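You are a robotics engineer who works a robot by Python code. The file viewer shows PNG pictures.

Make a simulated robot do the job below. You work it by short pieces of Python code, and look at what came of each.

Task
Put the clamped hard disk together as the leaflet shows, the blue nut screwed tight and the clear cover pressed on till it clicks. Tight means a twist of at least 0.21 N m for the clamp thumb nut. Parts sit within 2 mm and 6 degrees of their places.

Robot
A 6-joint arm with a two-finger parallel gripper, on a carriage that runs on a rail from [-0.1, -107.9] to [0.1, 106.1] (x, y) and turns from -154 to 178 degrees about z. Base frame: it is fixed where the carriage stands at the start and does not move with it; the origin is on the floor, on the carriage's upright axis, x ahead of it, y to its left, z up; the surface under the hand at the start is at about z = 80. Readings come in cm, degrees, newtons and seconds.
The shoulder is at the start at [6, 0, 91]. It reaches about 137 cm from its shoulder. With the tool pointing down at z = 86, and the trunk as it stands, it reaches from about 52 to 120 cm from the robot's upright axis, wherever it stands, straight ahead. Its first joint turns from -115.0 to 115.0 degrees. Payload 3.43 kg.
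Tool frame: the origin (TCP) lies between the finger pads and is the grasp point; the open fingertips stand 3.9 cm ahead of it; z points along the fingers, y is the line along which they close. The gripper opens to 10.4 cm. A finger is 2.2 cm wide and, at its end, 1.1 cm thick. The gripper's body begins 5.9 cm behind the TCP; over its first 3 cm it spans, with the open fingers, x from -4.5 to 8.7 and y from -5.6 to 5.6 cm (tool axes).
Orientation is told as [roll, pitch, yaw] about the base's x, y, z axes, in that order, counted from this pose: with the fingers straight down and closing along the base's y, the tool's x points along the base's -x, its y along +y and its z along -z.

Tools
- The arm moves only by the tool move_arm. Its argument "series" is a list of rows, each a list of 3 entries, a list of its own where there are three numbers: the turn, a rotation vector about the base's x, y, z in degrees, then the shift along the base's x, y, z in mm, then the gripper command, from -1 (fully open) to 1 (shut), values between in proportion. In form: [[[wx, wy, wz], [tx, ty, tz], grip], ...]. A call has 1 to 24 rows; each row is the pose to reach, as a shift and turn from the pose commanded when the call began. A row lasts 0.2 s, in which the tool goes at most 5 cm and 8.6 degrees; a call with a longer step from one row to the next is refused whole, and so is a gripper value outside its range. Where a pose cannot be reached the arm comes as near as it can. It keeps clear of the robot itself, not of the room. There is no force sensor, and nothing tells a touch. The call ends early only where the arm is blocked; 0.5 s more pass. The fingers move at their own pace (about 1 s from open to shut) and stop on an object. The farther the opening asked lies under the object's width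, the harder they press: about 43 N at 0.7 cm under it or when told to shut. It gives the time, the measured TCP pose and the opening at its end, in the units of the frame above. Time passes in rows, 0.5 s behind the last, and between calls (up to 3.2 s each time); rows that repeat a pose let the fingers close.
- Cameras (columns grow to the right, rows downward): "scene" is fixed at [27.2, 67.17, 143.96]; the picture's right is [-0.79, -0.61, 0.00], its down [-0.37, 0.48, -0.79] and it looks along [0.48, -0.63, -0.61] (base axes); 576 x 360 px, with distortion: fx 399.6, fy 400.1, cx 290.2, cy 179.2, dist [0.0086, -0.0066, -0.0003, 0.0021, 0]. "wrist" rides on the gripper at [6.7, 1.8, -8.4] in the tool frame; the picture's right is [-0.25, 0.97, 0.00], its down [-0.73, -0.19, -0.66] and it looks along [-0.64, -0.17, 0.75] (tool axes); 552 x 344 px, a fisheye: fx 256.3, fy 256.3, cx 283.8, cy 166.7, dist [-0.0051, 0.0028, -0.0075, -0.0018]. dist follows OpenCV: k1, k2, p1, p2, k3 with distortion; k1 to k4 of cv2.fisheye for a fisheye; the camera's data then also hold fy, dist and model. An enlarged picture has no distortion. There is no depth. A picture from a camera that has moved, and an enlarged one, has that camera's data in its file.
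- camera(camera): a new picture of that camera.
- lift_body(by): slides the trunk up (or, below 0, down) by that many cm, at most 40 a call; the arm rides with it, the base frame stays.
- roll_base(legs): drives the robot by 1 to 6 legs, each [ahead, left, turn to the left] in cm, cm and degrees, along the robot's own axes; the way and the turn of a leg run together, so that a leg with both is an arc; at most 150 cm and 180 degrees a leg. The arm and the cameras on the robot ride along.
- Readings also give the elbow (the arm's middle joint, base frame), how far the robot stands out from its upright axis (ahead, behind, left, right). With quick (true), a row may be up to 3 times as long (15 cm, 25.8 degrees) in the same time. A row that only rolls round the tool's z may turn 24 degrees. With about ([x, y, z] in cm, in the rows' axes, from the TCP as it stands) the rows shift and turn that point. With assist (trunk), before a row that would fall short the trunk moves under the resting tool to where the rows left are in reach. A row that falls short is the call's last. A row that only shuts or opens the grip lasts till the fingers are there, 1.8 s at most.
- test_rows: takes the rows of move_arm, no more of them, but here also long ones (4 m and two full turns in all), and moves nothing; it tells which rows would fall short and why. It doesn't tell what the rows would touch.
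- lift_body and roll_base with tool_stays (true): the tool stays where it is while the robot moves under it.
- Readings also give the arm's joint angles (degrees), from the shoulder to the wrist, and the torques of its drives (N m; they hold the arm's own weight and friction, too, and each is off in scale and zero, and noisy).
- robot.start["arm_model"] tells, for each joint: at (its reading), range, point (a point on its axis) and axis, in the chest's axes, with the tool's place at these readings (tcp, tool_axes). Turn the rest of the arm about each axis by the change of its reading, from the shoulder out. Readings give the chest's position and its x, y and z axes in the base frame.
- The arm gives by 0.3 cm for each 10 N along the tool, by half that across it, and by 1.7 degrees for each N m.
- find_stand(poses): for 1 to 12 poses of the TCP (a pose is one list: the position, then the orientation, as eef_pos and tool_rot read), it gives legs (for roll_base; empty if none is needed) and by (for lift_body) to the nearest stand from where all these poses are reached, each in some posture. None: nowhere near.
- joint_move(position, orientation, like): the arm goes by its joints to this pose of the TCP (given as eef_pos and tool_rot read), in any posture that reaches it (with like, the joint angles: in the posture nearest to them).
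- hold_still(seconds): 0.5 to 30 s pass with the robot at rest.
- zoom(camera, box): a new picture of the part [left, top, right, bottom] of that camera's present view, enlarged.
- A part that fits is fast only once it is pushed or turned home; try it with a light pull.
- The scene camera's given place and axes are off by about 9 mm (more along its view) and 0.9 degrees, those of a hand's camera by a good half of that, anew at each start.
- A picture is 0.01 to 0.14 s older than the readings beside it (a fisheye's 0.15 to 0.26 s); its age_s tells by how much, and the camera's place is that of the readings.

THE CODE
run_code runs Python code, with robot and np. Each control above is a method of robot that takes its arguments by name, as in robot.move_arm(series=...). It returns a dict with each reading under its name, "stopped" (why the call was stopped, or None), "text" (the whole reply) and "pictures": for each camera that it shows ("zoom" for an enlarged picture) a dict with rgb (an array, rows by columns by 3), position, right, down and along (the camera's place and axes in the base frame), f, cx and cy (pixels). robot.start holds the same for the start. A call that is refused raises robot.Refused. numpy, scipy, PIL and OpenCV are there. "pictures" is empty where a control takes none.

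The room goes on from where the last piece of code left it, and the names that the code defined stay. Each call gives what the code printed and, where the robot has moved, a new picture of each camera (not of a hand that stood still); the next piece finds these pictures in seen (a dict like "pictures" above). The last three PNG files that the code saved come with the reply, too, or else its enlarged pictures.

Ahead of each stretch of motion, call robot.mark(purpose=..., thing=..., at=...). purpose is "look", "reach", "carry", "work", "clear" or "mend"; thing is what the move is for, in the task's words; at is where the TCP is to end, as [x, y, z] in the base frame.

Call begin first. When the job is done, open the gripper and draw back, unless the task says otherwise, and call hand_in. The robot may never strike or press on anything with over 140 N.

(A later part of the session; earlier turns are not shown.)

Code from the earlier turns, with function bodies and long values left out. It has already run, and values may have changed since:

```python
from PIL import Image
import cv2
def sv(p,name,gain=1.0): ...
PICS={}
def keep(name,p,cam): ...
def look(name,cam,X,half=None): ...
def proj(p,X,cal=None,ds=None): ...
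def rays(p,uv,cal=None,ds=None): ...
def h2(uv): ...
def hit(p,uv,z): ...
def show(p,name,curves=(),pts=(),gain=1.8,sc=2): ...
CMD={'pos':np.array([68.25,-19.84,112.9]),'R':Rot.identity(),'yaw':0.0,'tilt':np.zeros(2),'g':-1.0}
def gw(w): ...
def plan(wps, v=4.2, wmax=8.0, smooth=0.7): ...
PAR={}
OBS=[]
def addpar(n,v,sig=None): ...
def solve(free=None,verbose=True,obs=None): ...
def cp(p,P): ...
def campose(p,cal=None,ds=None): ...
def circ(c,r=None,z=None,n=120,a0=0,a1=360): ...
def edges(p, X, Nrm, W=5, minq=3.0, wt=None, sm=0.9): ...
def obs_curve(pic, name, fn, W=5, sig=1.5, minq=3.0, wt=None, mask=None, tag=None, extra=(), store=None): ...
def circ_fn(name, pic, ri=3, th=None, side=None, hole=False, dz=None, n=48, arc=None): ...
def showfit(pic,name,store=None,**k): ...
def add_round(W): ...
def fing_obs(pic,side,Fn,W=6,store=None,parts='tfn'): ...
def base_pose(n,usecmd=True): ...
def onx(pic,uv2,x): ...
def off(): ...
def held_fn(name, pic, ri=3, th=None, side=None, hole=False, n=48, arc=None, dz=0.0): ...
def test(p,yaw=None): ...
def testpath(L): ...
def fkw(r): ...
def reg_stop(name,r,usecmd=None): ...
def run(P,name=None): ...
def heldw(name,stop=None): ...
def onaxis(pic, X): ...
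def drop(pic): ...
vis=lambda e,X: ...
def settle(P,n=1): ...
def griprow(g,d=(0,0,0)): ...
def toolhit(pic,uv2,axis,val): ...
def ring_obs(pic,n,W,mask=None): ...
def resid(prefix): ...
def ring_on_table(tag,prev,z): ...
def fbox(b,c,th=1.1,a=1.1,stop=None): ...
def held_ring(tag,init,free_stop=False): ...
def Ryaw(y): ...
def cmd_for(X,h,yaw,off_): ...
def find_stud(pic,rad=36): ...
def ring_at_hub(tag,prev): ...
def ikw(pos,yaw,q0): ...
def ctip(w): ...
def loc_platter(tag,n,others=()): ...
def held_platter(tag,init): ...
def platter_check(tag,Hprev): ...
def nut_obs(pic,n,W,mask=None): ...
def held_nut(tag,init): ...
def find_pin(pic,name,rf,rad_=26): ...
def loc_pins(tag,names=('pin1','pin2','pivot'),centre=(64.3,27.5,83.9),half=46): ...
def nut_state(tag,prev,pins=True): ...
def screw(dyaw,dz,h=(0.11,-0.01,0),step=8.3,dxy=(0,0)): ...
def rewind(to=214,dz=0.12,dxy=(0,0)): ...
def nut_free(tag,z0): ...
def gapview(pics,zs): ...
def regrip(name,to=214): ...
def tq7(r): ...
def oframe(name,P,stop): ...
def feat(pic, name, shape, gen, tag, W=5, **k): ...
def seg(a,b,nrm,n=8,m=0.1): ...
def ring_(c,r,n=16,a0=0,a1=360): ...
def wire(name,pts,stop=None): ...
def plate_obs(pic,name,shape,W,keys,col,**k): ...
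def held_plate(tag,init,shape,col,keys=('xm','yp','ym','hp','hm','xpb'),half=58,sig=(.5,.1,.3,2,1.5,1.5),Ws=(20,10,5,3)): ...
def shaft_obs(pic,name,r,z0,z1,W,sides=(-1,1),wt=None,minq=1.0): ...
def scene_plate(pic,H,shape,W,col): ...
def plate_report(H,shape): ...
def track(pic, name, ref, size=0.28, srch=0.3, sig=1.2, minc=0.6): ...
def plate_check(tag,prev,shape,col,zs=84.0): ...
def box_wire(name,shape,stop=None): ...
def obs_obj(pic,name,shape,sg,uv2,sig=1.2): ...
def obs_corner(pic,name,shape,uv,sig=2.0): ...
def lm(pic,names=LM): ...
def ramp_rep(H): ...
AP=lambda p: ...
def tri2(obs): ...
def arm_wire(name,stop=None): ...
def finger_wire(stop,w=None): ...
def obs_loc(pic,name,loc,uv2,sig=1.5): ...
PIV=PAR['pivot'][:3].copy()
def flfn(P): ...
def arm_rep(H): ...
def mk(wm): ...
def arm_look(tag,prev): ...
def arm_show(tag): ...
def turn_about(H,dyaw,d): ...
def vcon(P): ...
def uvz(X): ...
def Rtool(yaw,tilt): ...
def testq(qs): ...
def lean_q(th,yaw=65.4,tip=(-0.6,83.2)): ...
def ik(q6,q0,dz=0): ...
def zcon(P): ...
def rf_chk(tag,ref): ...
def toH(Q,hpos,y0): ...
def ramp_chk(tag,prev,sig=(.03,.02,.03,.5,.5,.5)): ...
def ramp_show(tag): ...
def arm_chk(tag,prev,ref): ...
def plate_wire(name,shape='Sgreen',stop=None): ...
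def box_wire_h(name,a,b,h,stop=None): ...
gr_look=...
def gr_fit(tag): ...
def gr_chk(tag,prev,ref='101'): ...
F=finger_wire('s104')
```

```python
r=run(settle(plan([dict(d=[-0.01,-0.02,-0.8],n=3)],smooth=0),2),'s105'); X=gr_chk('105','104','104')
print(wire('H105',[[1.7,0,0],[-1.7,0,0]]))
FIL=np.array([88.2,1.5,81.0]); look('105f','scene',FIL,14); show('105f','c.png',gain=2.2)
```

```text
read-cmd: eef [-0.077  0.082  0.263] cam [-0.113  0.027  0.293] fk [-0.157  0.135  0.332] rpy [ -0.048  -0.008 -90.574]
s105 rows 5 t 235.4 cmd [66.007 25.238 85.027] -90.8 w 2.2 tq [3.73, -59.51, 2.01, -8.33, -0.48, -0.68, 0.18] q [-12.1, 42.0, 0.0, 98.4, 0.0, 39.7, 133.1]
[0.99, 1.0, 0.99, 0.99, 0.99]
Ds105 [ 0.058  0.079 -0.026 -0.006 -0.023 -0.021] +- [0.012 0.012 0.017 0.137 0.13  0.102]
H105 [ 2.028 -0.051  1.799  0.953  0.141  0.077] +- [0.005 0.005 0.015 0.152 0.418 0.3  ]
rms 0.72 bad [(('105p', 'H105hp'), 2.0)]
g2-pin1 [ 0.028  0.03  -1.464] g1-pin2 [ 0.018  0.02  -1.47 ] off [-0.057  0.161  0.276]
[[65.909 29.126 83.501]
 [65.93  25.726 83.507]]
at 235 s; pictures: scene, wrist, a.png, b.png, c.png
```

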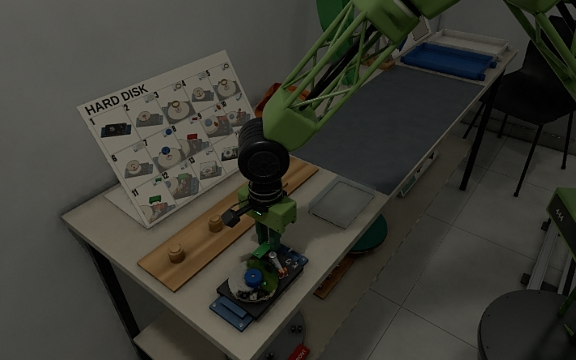

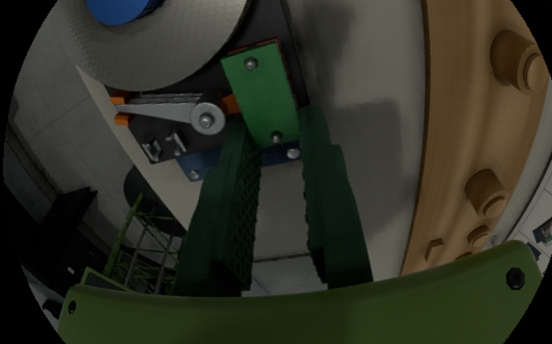

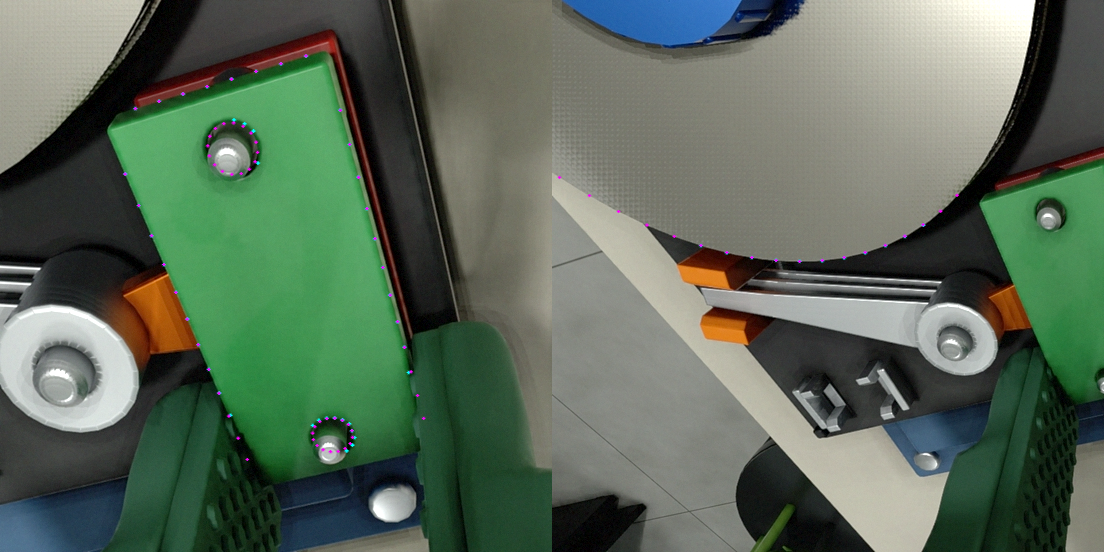

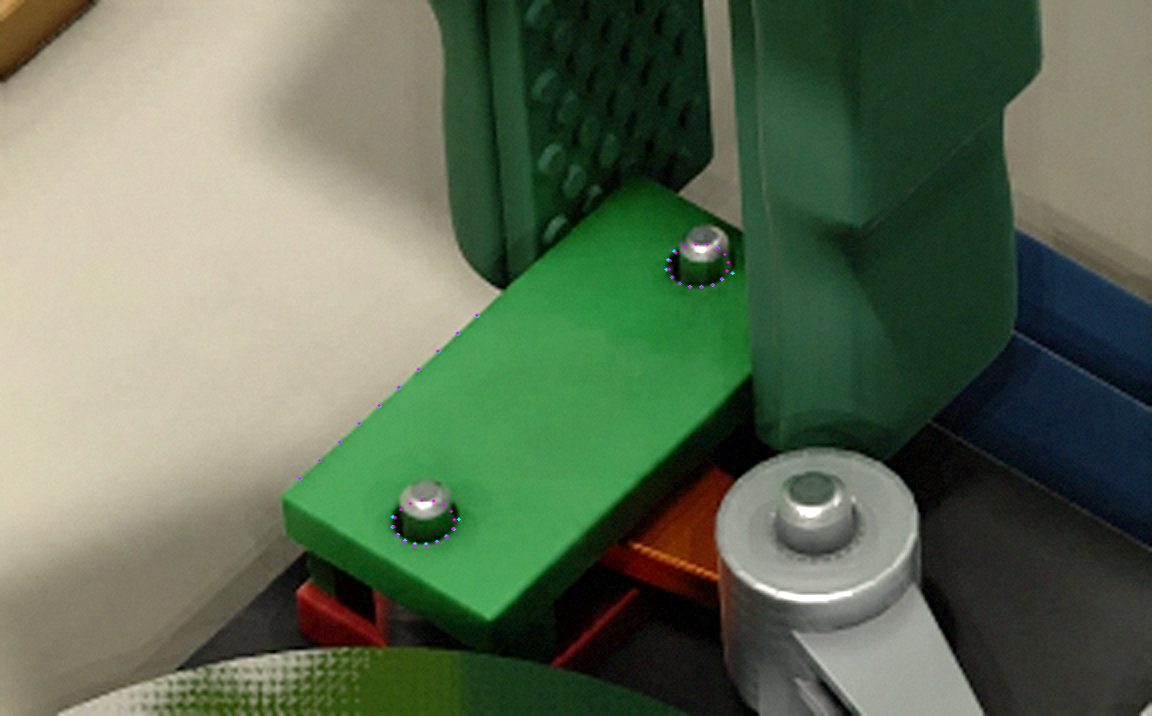

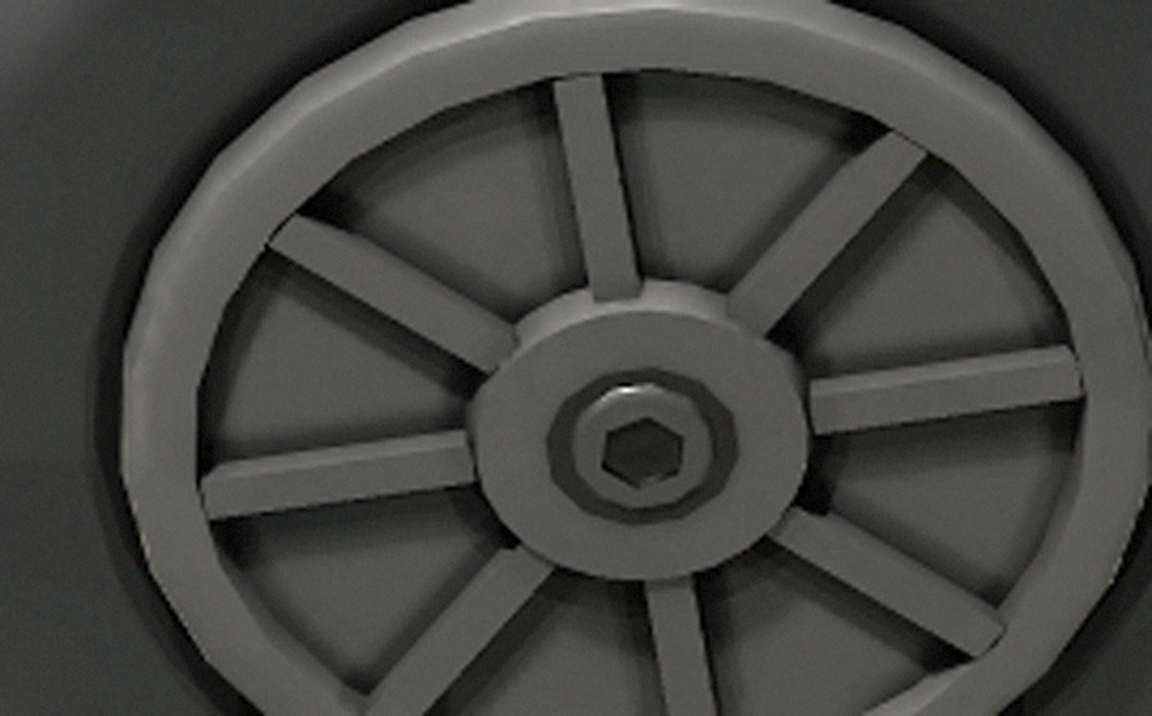

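```python
best=[]
for p in PICS:
    uv=proj(PICS[p],FIL)[0]; H_,W_=PICS[p]['rgb'].shape[:2]; R,t=campose(PICS[p]); dep=(FIL-t)@R[:,2]
    if dep>0 and 0<uv[0]<W_ and 0<uv[1]<H_: best.append((round(PICS[p]['f']/dep,1),p,PICS[p]['cam'],t.round(1),uv.round()))
best.sort(key=lambda x:-x[0]); 
for b in best: print(b)
# wrist picture from here
try:
    look('105fw','wrist',FIL,30); show('105fw','b.png',gain=2.0,pts=[proj(PICS['105fw'],FIL)])
except Exception as e: print(e)
nm=[b[1] for b in best if b[1]!='105f']
show(nm[0],'a.png',gain=2.0,pts=[proj(PICS[nm[0]],FIL)])
if len(nm)>1: show(nm[1],'c.png',gain=2.0,pts=[proj(PICS[nm[1]],FIL)])
```

```text
(np.float64(57.3), '105f', 'scene', array([ 26.9,  68.1, 144.6]), array([296., 176.]))
(np.float64(27.5), '0tipR', 'wrist', array([ 62. , -18. , 120.4]), array([475., 332.]))
(np.float64(21.7), 'sE', 'scene', array([ 26.9,  68.1, 144.6]), array([ 46., 166.]))
(np.float64(21.7), '1sTip', 'scene', array([ 26.9,  68.1, 144.6]), array([410., 339.]))
(np.float64(21.7), 'sPl3', 'scene', array([ 26.9,  68.1, 144.6]), array([374.,   5.]))
(np.float64(21.7), '2sTip', 'scene', array([ 26.9,  68.1, 144.6]), array([374.,  40.]))
(np.float64(21.7), '3sTip', 'scene', array([ 26.9,  68.1, 144.6]), array([374.,  22.]))
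(np.float64(21.7), '50s', 'scene', array([ 26.9,  68.1, 144.6]), array([ 75., 250.]))
(np.float64(9.1), 'wF2', 'wrist', array([ 62. , -18. , 120.4]), array([131., 191.]))
at 235 s; pictures: b.png, a.png, c.png
```

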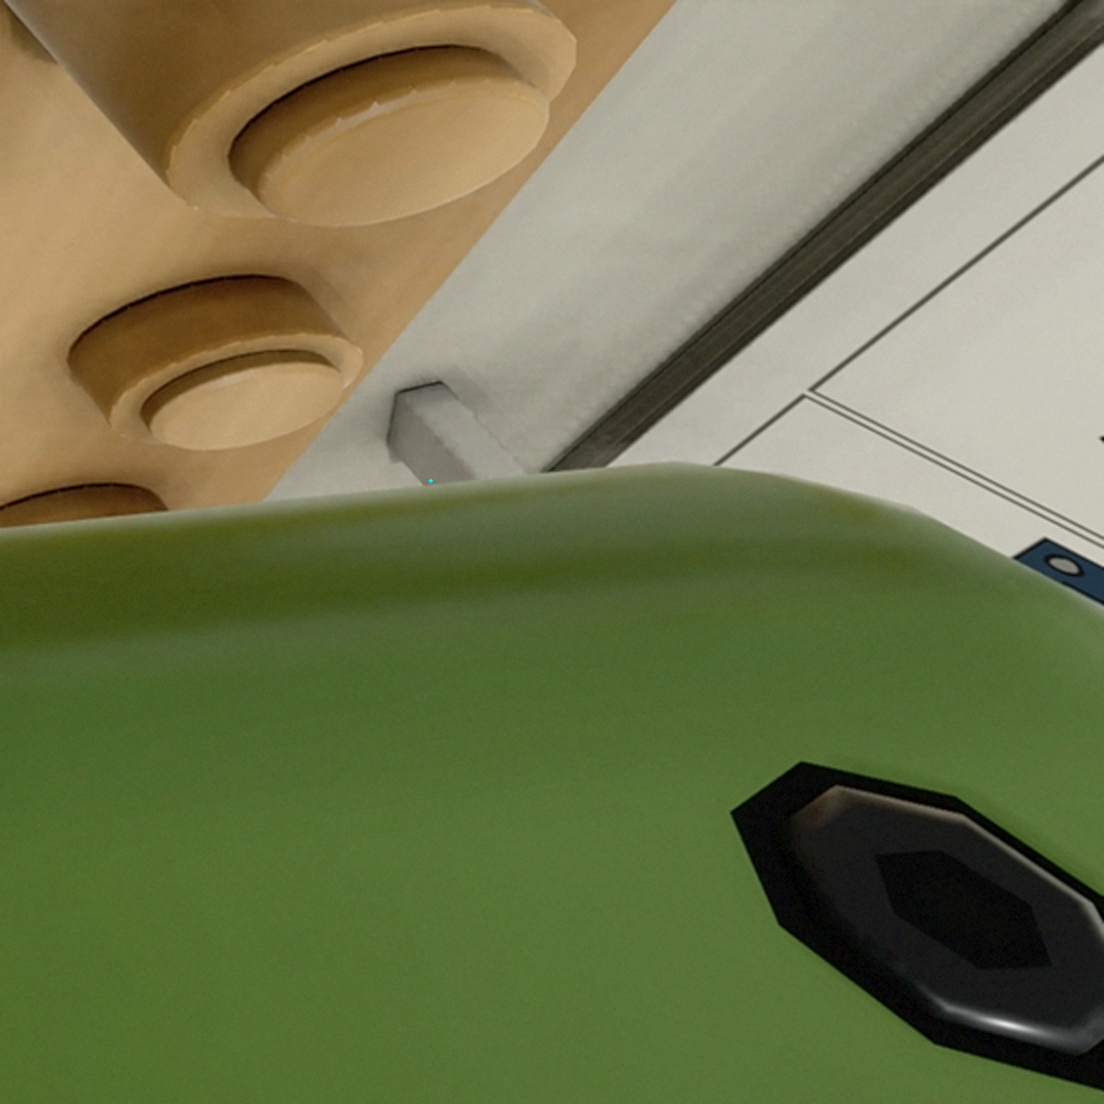

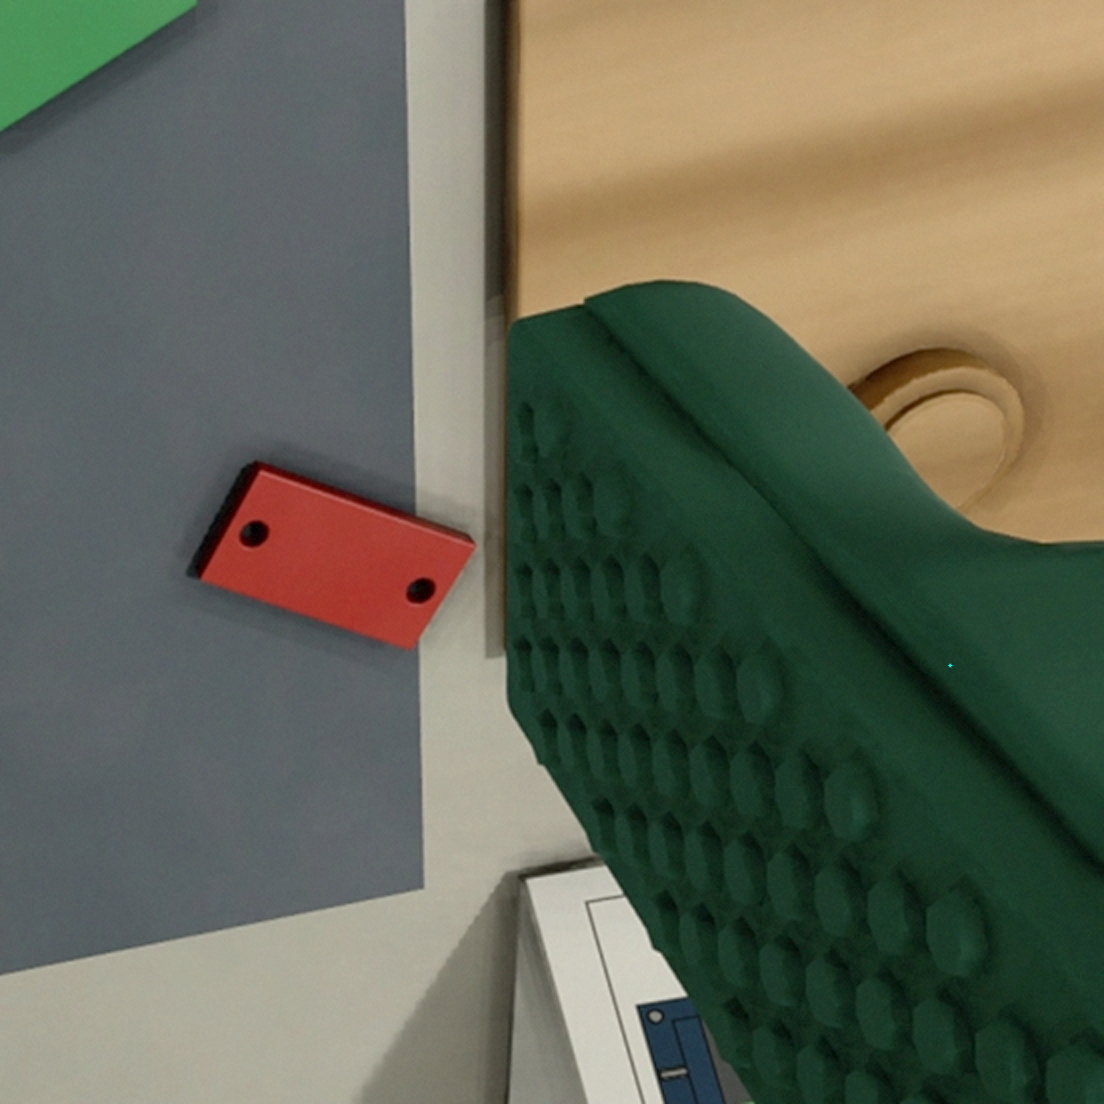

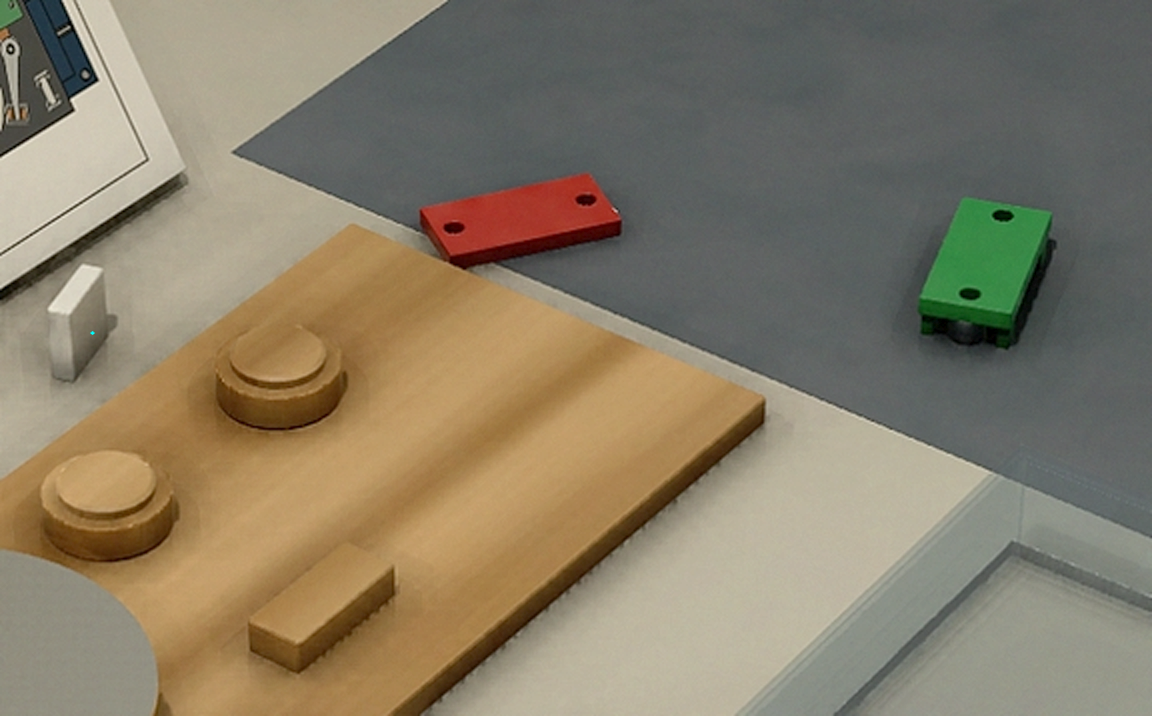

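```python
a=show('sE',None,sc=10,gain=2.0)[1250:2000,150:750]; b=show('50s',None,sc=10,gain=2.0)[2100:2850,450:1050]; Image.fromarray(np.hstack([a,b])).save('a.png')
print('bottom near',hit(PICS['sE'],h2([[52,376],[72,381],[108,333]]),79.88))
print('wrist bottom',hit(PICS['105fw'],h2([[398,390],[441,382],[389,440]]),79.88))
print('leaflet bottom',hit(PICS['sE'],h2([[186,180],[0,297]]),79.88),hit(PICS['105fw'],h2([[545,470],[1070,0]]),79.88))
print('tray far edge',hit(PICS['sE'],h2([[352,224],[0,481]]),80.5))
sc_=robot.camera(camera='scene')['pictures']['scene']; a=cv2.resize(sc_['rgb'],None,fx=2,fy=2,interpolation=cv2.INTER_CUBIC); sv(a,'b.png',2.0)
print([k for k in PICS if PICS[k]['cam']=='scene'][:30])
```

```text
bottom near [[88.893  2.212 79.88 ]
 [88.39   2.087 79.88 ]
 [88.964  0.122 79.88 ]]
wrist bottom [[88.347  2.138 79.88 ]
 [88.885  2.242 79.88 ]
 [88.878  0.383 79.88 ]]
leaflet bottom [[91.631 -5.982 79.88 ]
 [91.99   0.514 79.88 ]] [[91.796 -1.419 79.88 ]
 [92.203 10.383 79.88 ]]
tray far edge [[86.581 -6.159 80.5  ]
 [86.611  6.57  80.5  ]]
['sA', 'sB', 'sC', 'sD', 'sE', 'sF', 'sG', 'sH', 'sTip', '1sTip', 'sPl3', '2sTip', '3sTip', '4s', '6s', '7s', '8s', '8s2', '9s', '10s', '10hub', '11s', '12s', '12t', '13s', '14s', '15s', '15z', '16z', '16pl']
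at 235 s; pictures: a.png, b.png
```

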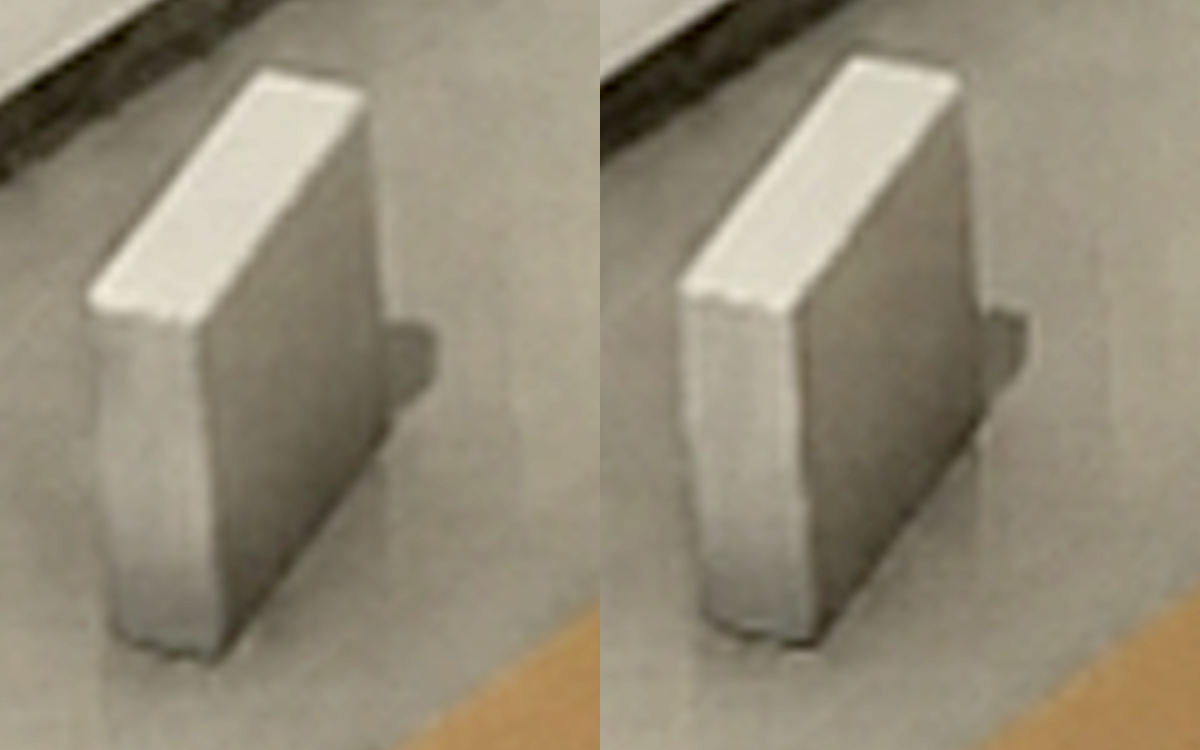

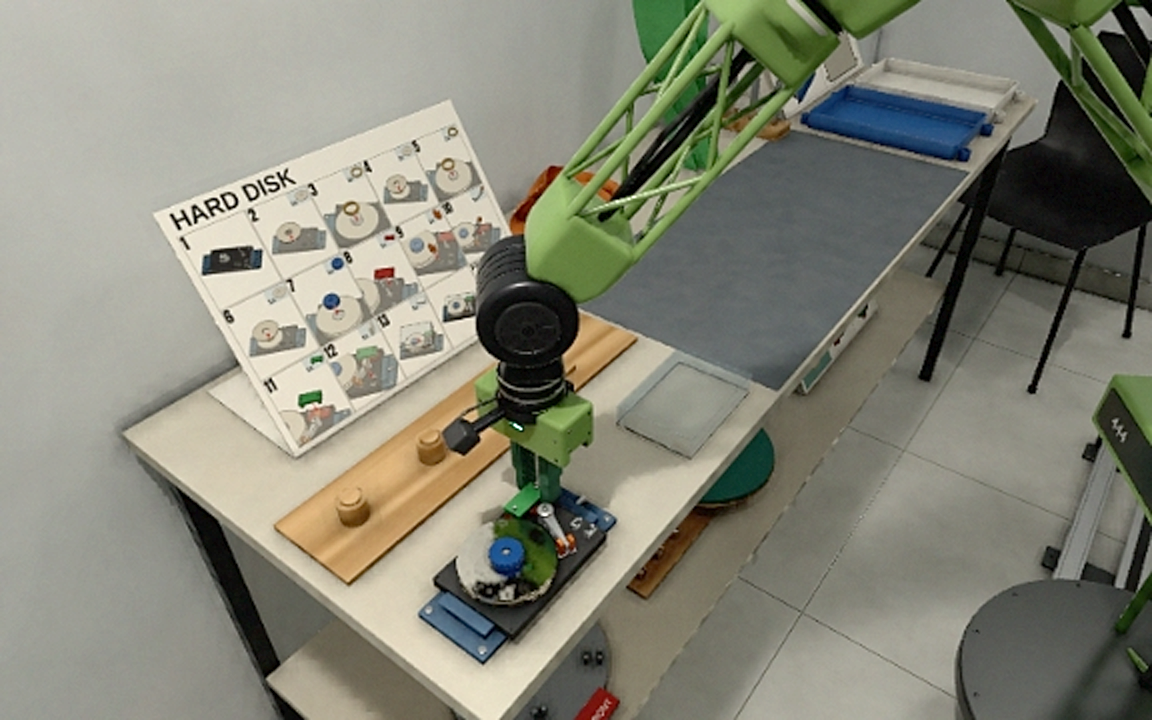

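```python
addpar('Sfil',[1.03,0.26,2.0],[.1,.05,.3]); addpar('fil',[88.91,1.19,81.9,-73.7,0,0],[.3,.3,.4,5,.01,.01])
for sg,uv in [((-1,1,0),(47.6,309.6)),((-1,-1,0),(70,314.4)),((1,-1,0),(103.4,268.6)),((1,1,0),(82.4,263.6)),((-1,1,-1),(52,376.4)),((-1,-1,-1),(73.6,382.4)),((1,-1,-1),(108.4,333.6))]: obs_obj('sE','fil','Sfil',sg,np.array(uv)-0.4,0.6)
OBS.append(dict(tag=('con','fil'),dep=['fil','Sfil'],f=lambda P:np.array([(P['fil'][2]-P['Sfil'][2]-79.88)/0.02]),sig=1))
solve(free=['fil','Sfil'])
keep('105A',robot.zoom(camera='scene',box=[60,40,270,240])['pictures']['zoom'],'scene'); show('105A','a.png',gain=1.6)
print(PICS['105A']['rgb'].shape)
```

```text
fil [ 88.916   1.188  81.767 -73.041   0.      0.   ] +- [0.029 0.031 0.033 0.708 0.01  0.01 ]
Sfil [0.998 0.274 1.887] +- [0.017 0.011 0.026]
rms 0.39 bad []
(358, 576, 3)
at 235 s; pictures: a.png
```

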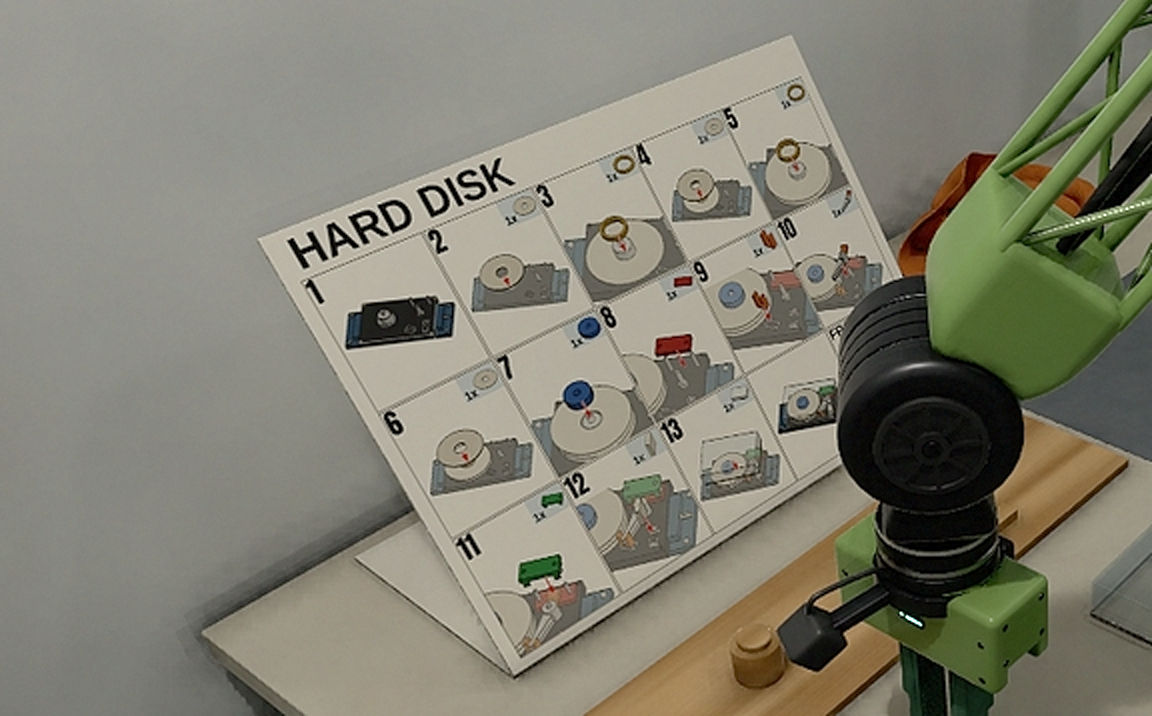

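```python
BL=hit(PICS['105A'],h2([[515,673]]),80.1)[0]; BR=hit(PICS['sE'],h2([[186,172]]),80.1)[0]; e=(BL-BR)/np.linalg.norm(BL-BR); print(BL,BR,e)
def onplane(pic,uv,P0,n):
    t,d=rays(PICS[pic],h2(uv)); d=d[0]; return t+d*((P0-t)@n)/(d@n)
TLc=onplane('105A',[257,239],BL,e); TRc=onplane('105A',[792,35],BR,e); print(TLc,TRc)
up=((TLc-BL)+(TRc-BR)); up/=np.linalg.norm(up); nB=np.cross(up,e); nB*=np.sign(-nB[0]); print('lean',np.degrees(np.arccos(up[2])),nB)
def board_clear(tcp,yaw,tilt=(0,0)):
    Rq=Rtool(yaw,tilt); pts=[[x,y,-5.9] for x in (-4.5,4.5) for y in (-5.6,5.6)]+[[8.7,y,z] for y in (0,3.8) for z in (-6.4,-10)]+[[x,y,2.4] for x in(-1.1,1.1) for y in (-2,2)]
    return np.round((np.array(tcp)+np.array(pts)@Rq.T-BR)@nB,1)
tcp=[88.92,1.19,81.77-0.75+2.3]
print(board_clear(tcp,-73),board_clear(tcp,107))
print(test(np.array(tcp),-73))
```

```text
[93.565 35.895 80.1  ] [91.638 -6.004 80.1  ] [0.046 0.999 0.   ]
[109.491  35.163 105.752] [106.849  -6.704 106.216]
lean 31.053166128938084 [-0.856  0.039  0.516]
[10.5  1.5 13.1  4.1 10.1 11.9  7.   8.9  4.3  1.1  5.   1.7] [ 4.1 13.1  1.5 10.5  5.1  6.9  8.1 10.   1.7  5.   1.1  4.3]
every row is in reach
at 235 s; pictures: scene, wrist
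```

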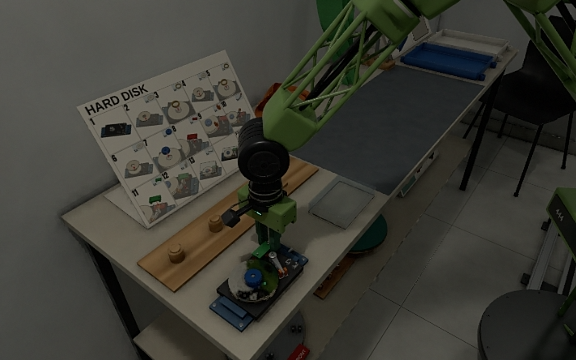

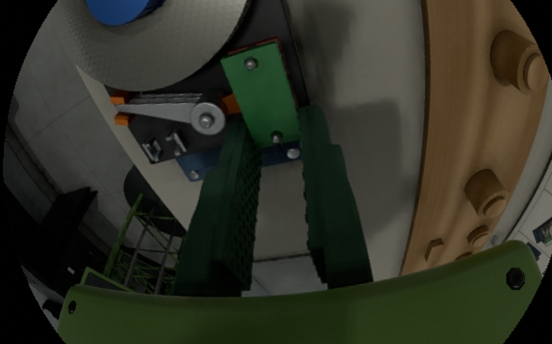

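```python
FC=np.array([59.52,26.0,82.3])
def crop(pic,X,half_cm,out=550,gain=2.2,curves=()):
    p=PICS[pic]; R,t=campose(p); s=p['f']/((X-t)@R[:,2]); u=proj(p,X)[0]; sc=out/(2*half_cm*s)
    M=np.array([[sc,0,out/2-u[0]*sc],[0,sc,out/2-u[1]*sc]]); a=cv2.warpAffine(p['rgb'],M,(out,out),flags=cv2.INTER_CUBIC)
    a=np.clip(255*(a/255.*gain)**0.8,0,255).astype(np.uint8).copy()
    for c in curves:
        uv=proj(p,c)*sc+M[:,2]; cv2.polylines(a,[np.round(uv*16).astype(np.int32)],False,(255,0,255),1,cv2.LINE_AA,4)
    return a
addpar('filS',[59.52,26.0,81.82+1.887,0,0,0])
cv=box_wire('filS','Sfil')
look('105h','scene',FC,12)
ims=[crop(p,FC,1.6,curves=()) for p in ('52filt','77w','105h','58b')]
Image.fromarray(np.vstack([np.hstack(ims[:2]),np.hstack(ims[2:])])).save('a.png')
rc=lambda z:np.array([[58.52,25.725,z],[60.52,25.725,z],[60.52,26.275,z],[58.52,26.275,z],[58.52,25.725,z]])
ims=[crop(p,FC,1.6,curves=[rc(81.92),rc(82.62)]) for p in ('52filt','77w','105h','58b')]
Image.fromarray(np.vstack([np.hstack(ims[:2]),np.hstack(ims[2:])])).save('b.png')
```

```text
at 235 s; pictures: a.png, b.png
```

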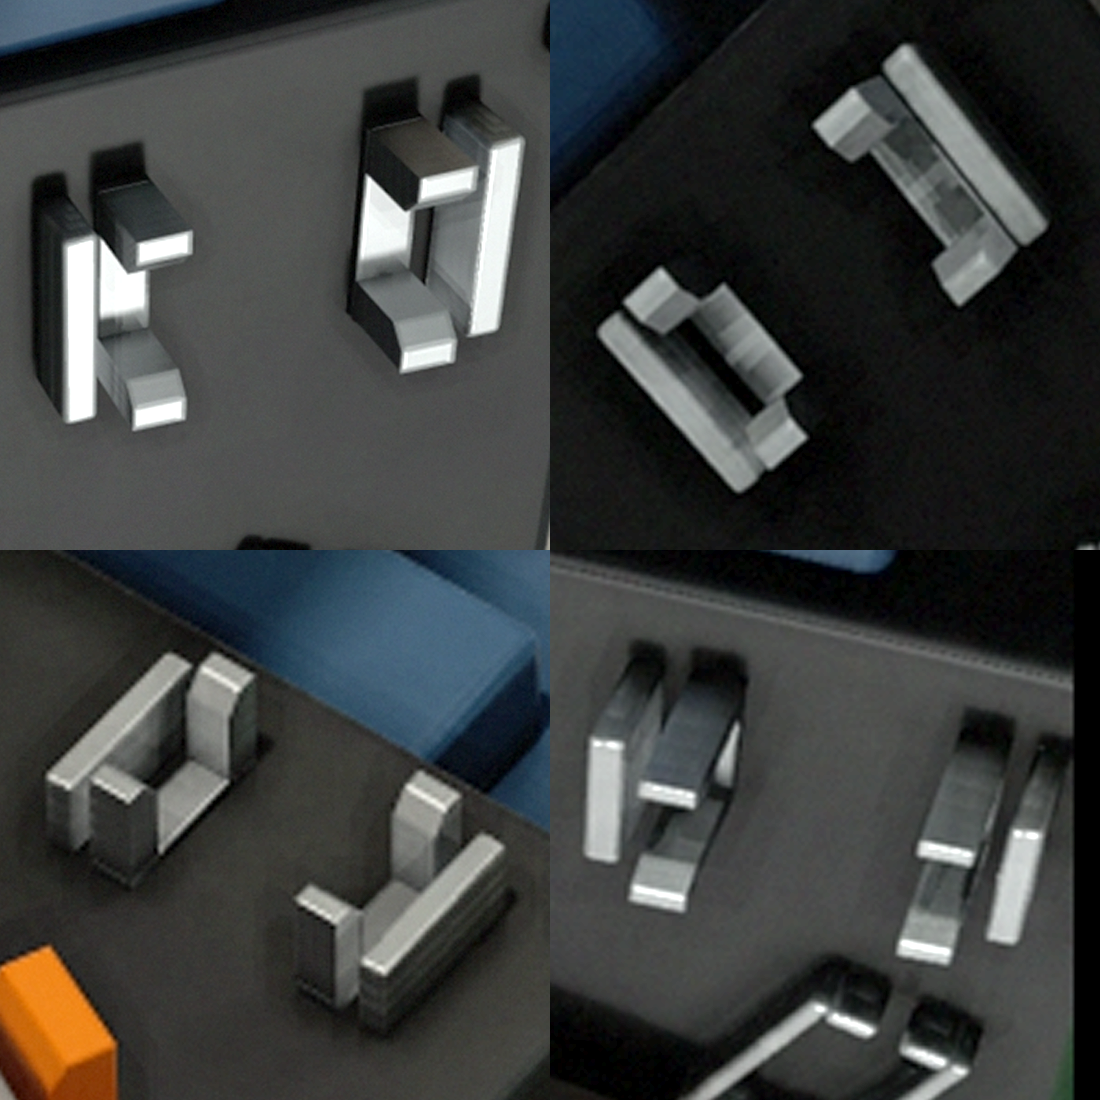

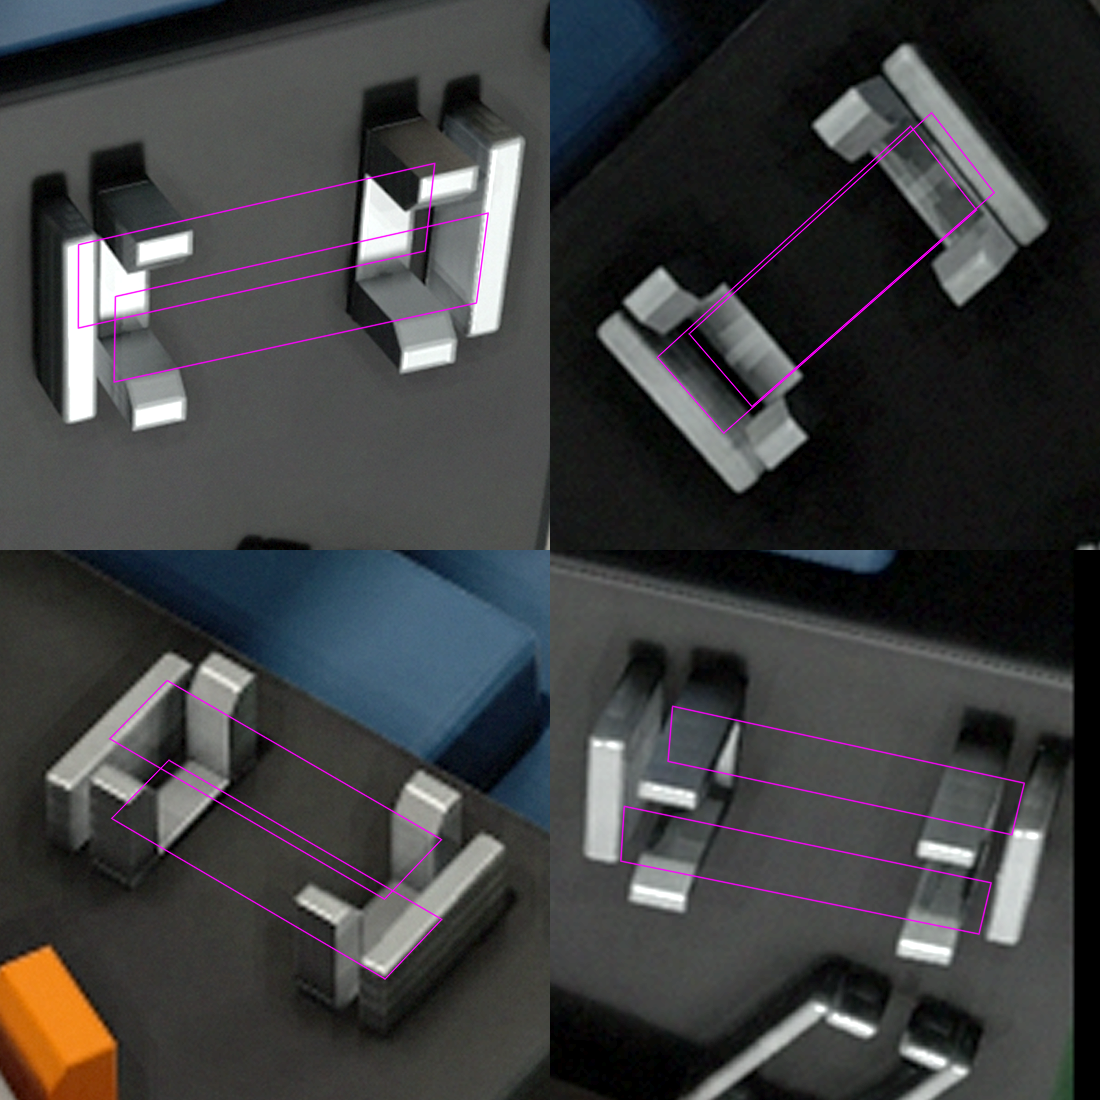

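```python
def uncrop(pic,X,half_cm,uv,out=550):
    p=PICS[pic]; R,t=campose(p); s=p['f']/((X-t)@R[:,2]); u=proj(p,X)[0]; sc=out/(2*half_cm*s)
    return ((np.array(uv,float)%out-out/2)/sc+u+.5)*2-.5
def tric(obs): return tri2([(p,*uncrop(p,FC,1.6,uv)) for p,uv in obs])
print('xp wall -y end',tric([('52filt',(79,236)),('58b',(607,740)),('77w',(609,322)),('105h',(181,658))]))
print('xp wall +y end',tric([('52filt',(80,418)),('58b',(602,859)),('77w',(749,484)),('105h',(59,779))]))
print('xm wall -y end',tric([('52filt',(507,141)),('58b',(1025,831)),('77w',(895,53)),('105h',(492,841))]))
print('xm wall +y end',tric([('52filt',(484,331)),('58b',(1003,942)),('77w',(1037,235)),('105h',(373,968))]))
print([PAR[n] for n in ('fA','fB','fC','fD')])
print(hit(PICS['52filt'],h2([uncrop('52filt',FC,1.6,uv) for uv in [(64,330),(95,330),(482,240),(511,240)]]),82.52))
```

```text
xp wall -y end (array([60.67 , 25.406, 82.434]), [0.006, 0.018, 0.001, 0.013])
xp wall +y end (array([60.667, 26.582, 82.449]), [0.008, 0.009, 0.013, 0.009])
xm wall -y end (array([58.386, 25.414, 82.435]), [0.009, 0.03, 0.022, 0.02])
xm wall +y end (array([58.371, 26.593, 82.439]), [0.009, 0.015, 0.002, 0.012])
[array([60.273, 25.464, 82.663]), array([60.268, 26.538, 82.642]), array([58.78 , 25.464, 82.675]), array([58.771, 26.527, 82.661])]
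[[60.773 25.925 82.52 ]
 [60.598 25.97  82.52 ]
 [58.484 25.944 82.52 ]
 [58.325 25.985 82.52 ]]
at 235 s; pictures: none, as the robot has not moved
```

```python
FS=np.array([59.523,25.999]); FT=PAR['fil'][:3].copy(); YF=PAR['fil'][3]-0.2
robot.mark(purpose='clear',thing='green magnet',at=[66,25.2,88.0])
P=np.vstack([griprow(CMD['g'],(0,0,0.3)),griprow(gw(2.25),(0,-0.02,0.33)),griprow(gw(2.6),(0.02,-0.08,0.42)),griprow(gw(2.6),(0.02,-0.1,0.5))])
r=run(P,'s106')
hov=cmd_for(FT+[0,0,0.6],[0,0,ctip(1.6)],YF+0.2,np.array([-0.03,0.05,-0.05])); print(hov,board_clear(hov,YF))
if r['ok']:
    robot.mark(purpose='reach',thing='white filter',at=[float(x) for x in hov-[0,0,1.4]])
    P=plan([dict(d=[0,-0.05,1.7],v=1.1),dict(d=[1.5,-1.6,1.6],v=3),dict(p=hov+[-1.6,1.6,3.4],yaw=YF,g=gw(1.6),v=4.5),dict(p=hov+[0,0,1.4],v=2.5),dict(p=hov,v=1.2)])
    print(np.round(P[:,:4],2))
    r=run(settle(P,2),'s107')
    look('107p','wrist',FT-[0,0,0.8],46); look('107z','scene',FT-[0,0,0.5],14); look('107d','scene',[62.5,29,83],36)
    show('107p','a.png',curves=box_wire('fil','Sfil'),gain=2.0); show('107z','b.png',curves=box_wire('fil','Sfil')+finger_wire('s107'),gain=2.2); show('107d','c.png',gain=2.2)
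```

```text
read-cmd: eef [-0.167  0.022  0.033] cam [-0.12   0.062 -0.174] fk [-0.074  0.107  0.026] rpy [ -0.015   0.102 -90.573]
s106 rows 4 t 236.3 cmd [66.027 25.138 85.527] -90.8 w 2.61 tq [1.34, -65.18, 1.02, -10.66, -0.2, -0.52, 0.17] q [-12.0, 41.8, 0.0, 98.5, 0.1, 39.6, 133.0]
[88.946  1.138 84.897] [11.3  2.3 13.9  4.9 10.8 12.7  7.8  9.6  5.1  1.9  5.8  2.5]
[[ 66.03  25.13  85.79 -90.8 ]
 [ 66.1   25.03  86.6  -90.8 ]
 [ 66.75  24.32  87.76 -90.7 ]
 [ 68.6   22.37  88.59 -89.69]
 [ 71.32  19.52  88.72 -87.44]
 [ 74.24  16.46  88.65 -84.85]
 [ 77.17  13.39  88.57 -82.26]
 [ 80.1   10.33  88.49 -79.66]
 [ 83.02   7.27  88.41 -77.07]
 [ 85.81   4.35  88.21 -74.69]
 [ 87.83   2.26  87.39 -73.43]
 [ 88.75   1.33  86.11 -73.24]
 [ 88.94   1.14  85.19 -73.24]
 [ 88.95   1.14  84.9  -73.24]]
   read-cmd: eef [-0.116 -0.028 -0.047] cam [-0.247  0.09   0.004] fk [-0.102  0.14   0.098] rpy [ -0.247  -0.1   -73.253]
s107 rows 16 t 239.6 cmd [88.946  1.138 84.897] -73.24 w 1.65 tq [0.97, -70.63, 1.25, -10.71, -0.22, -0.8, 0.19] q [9.7, 46.6, 0.0, 87.5, -0.1, 46.1, 94.1]
at 240 s; pictures: scene, wrist, a.png, b.png, c.png
```

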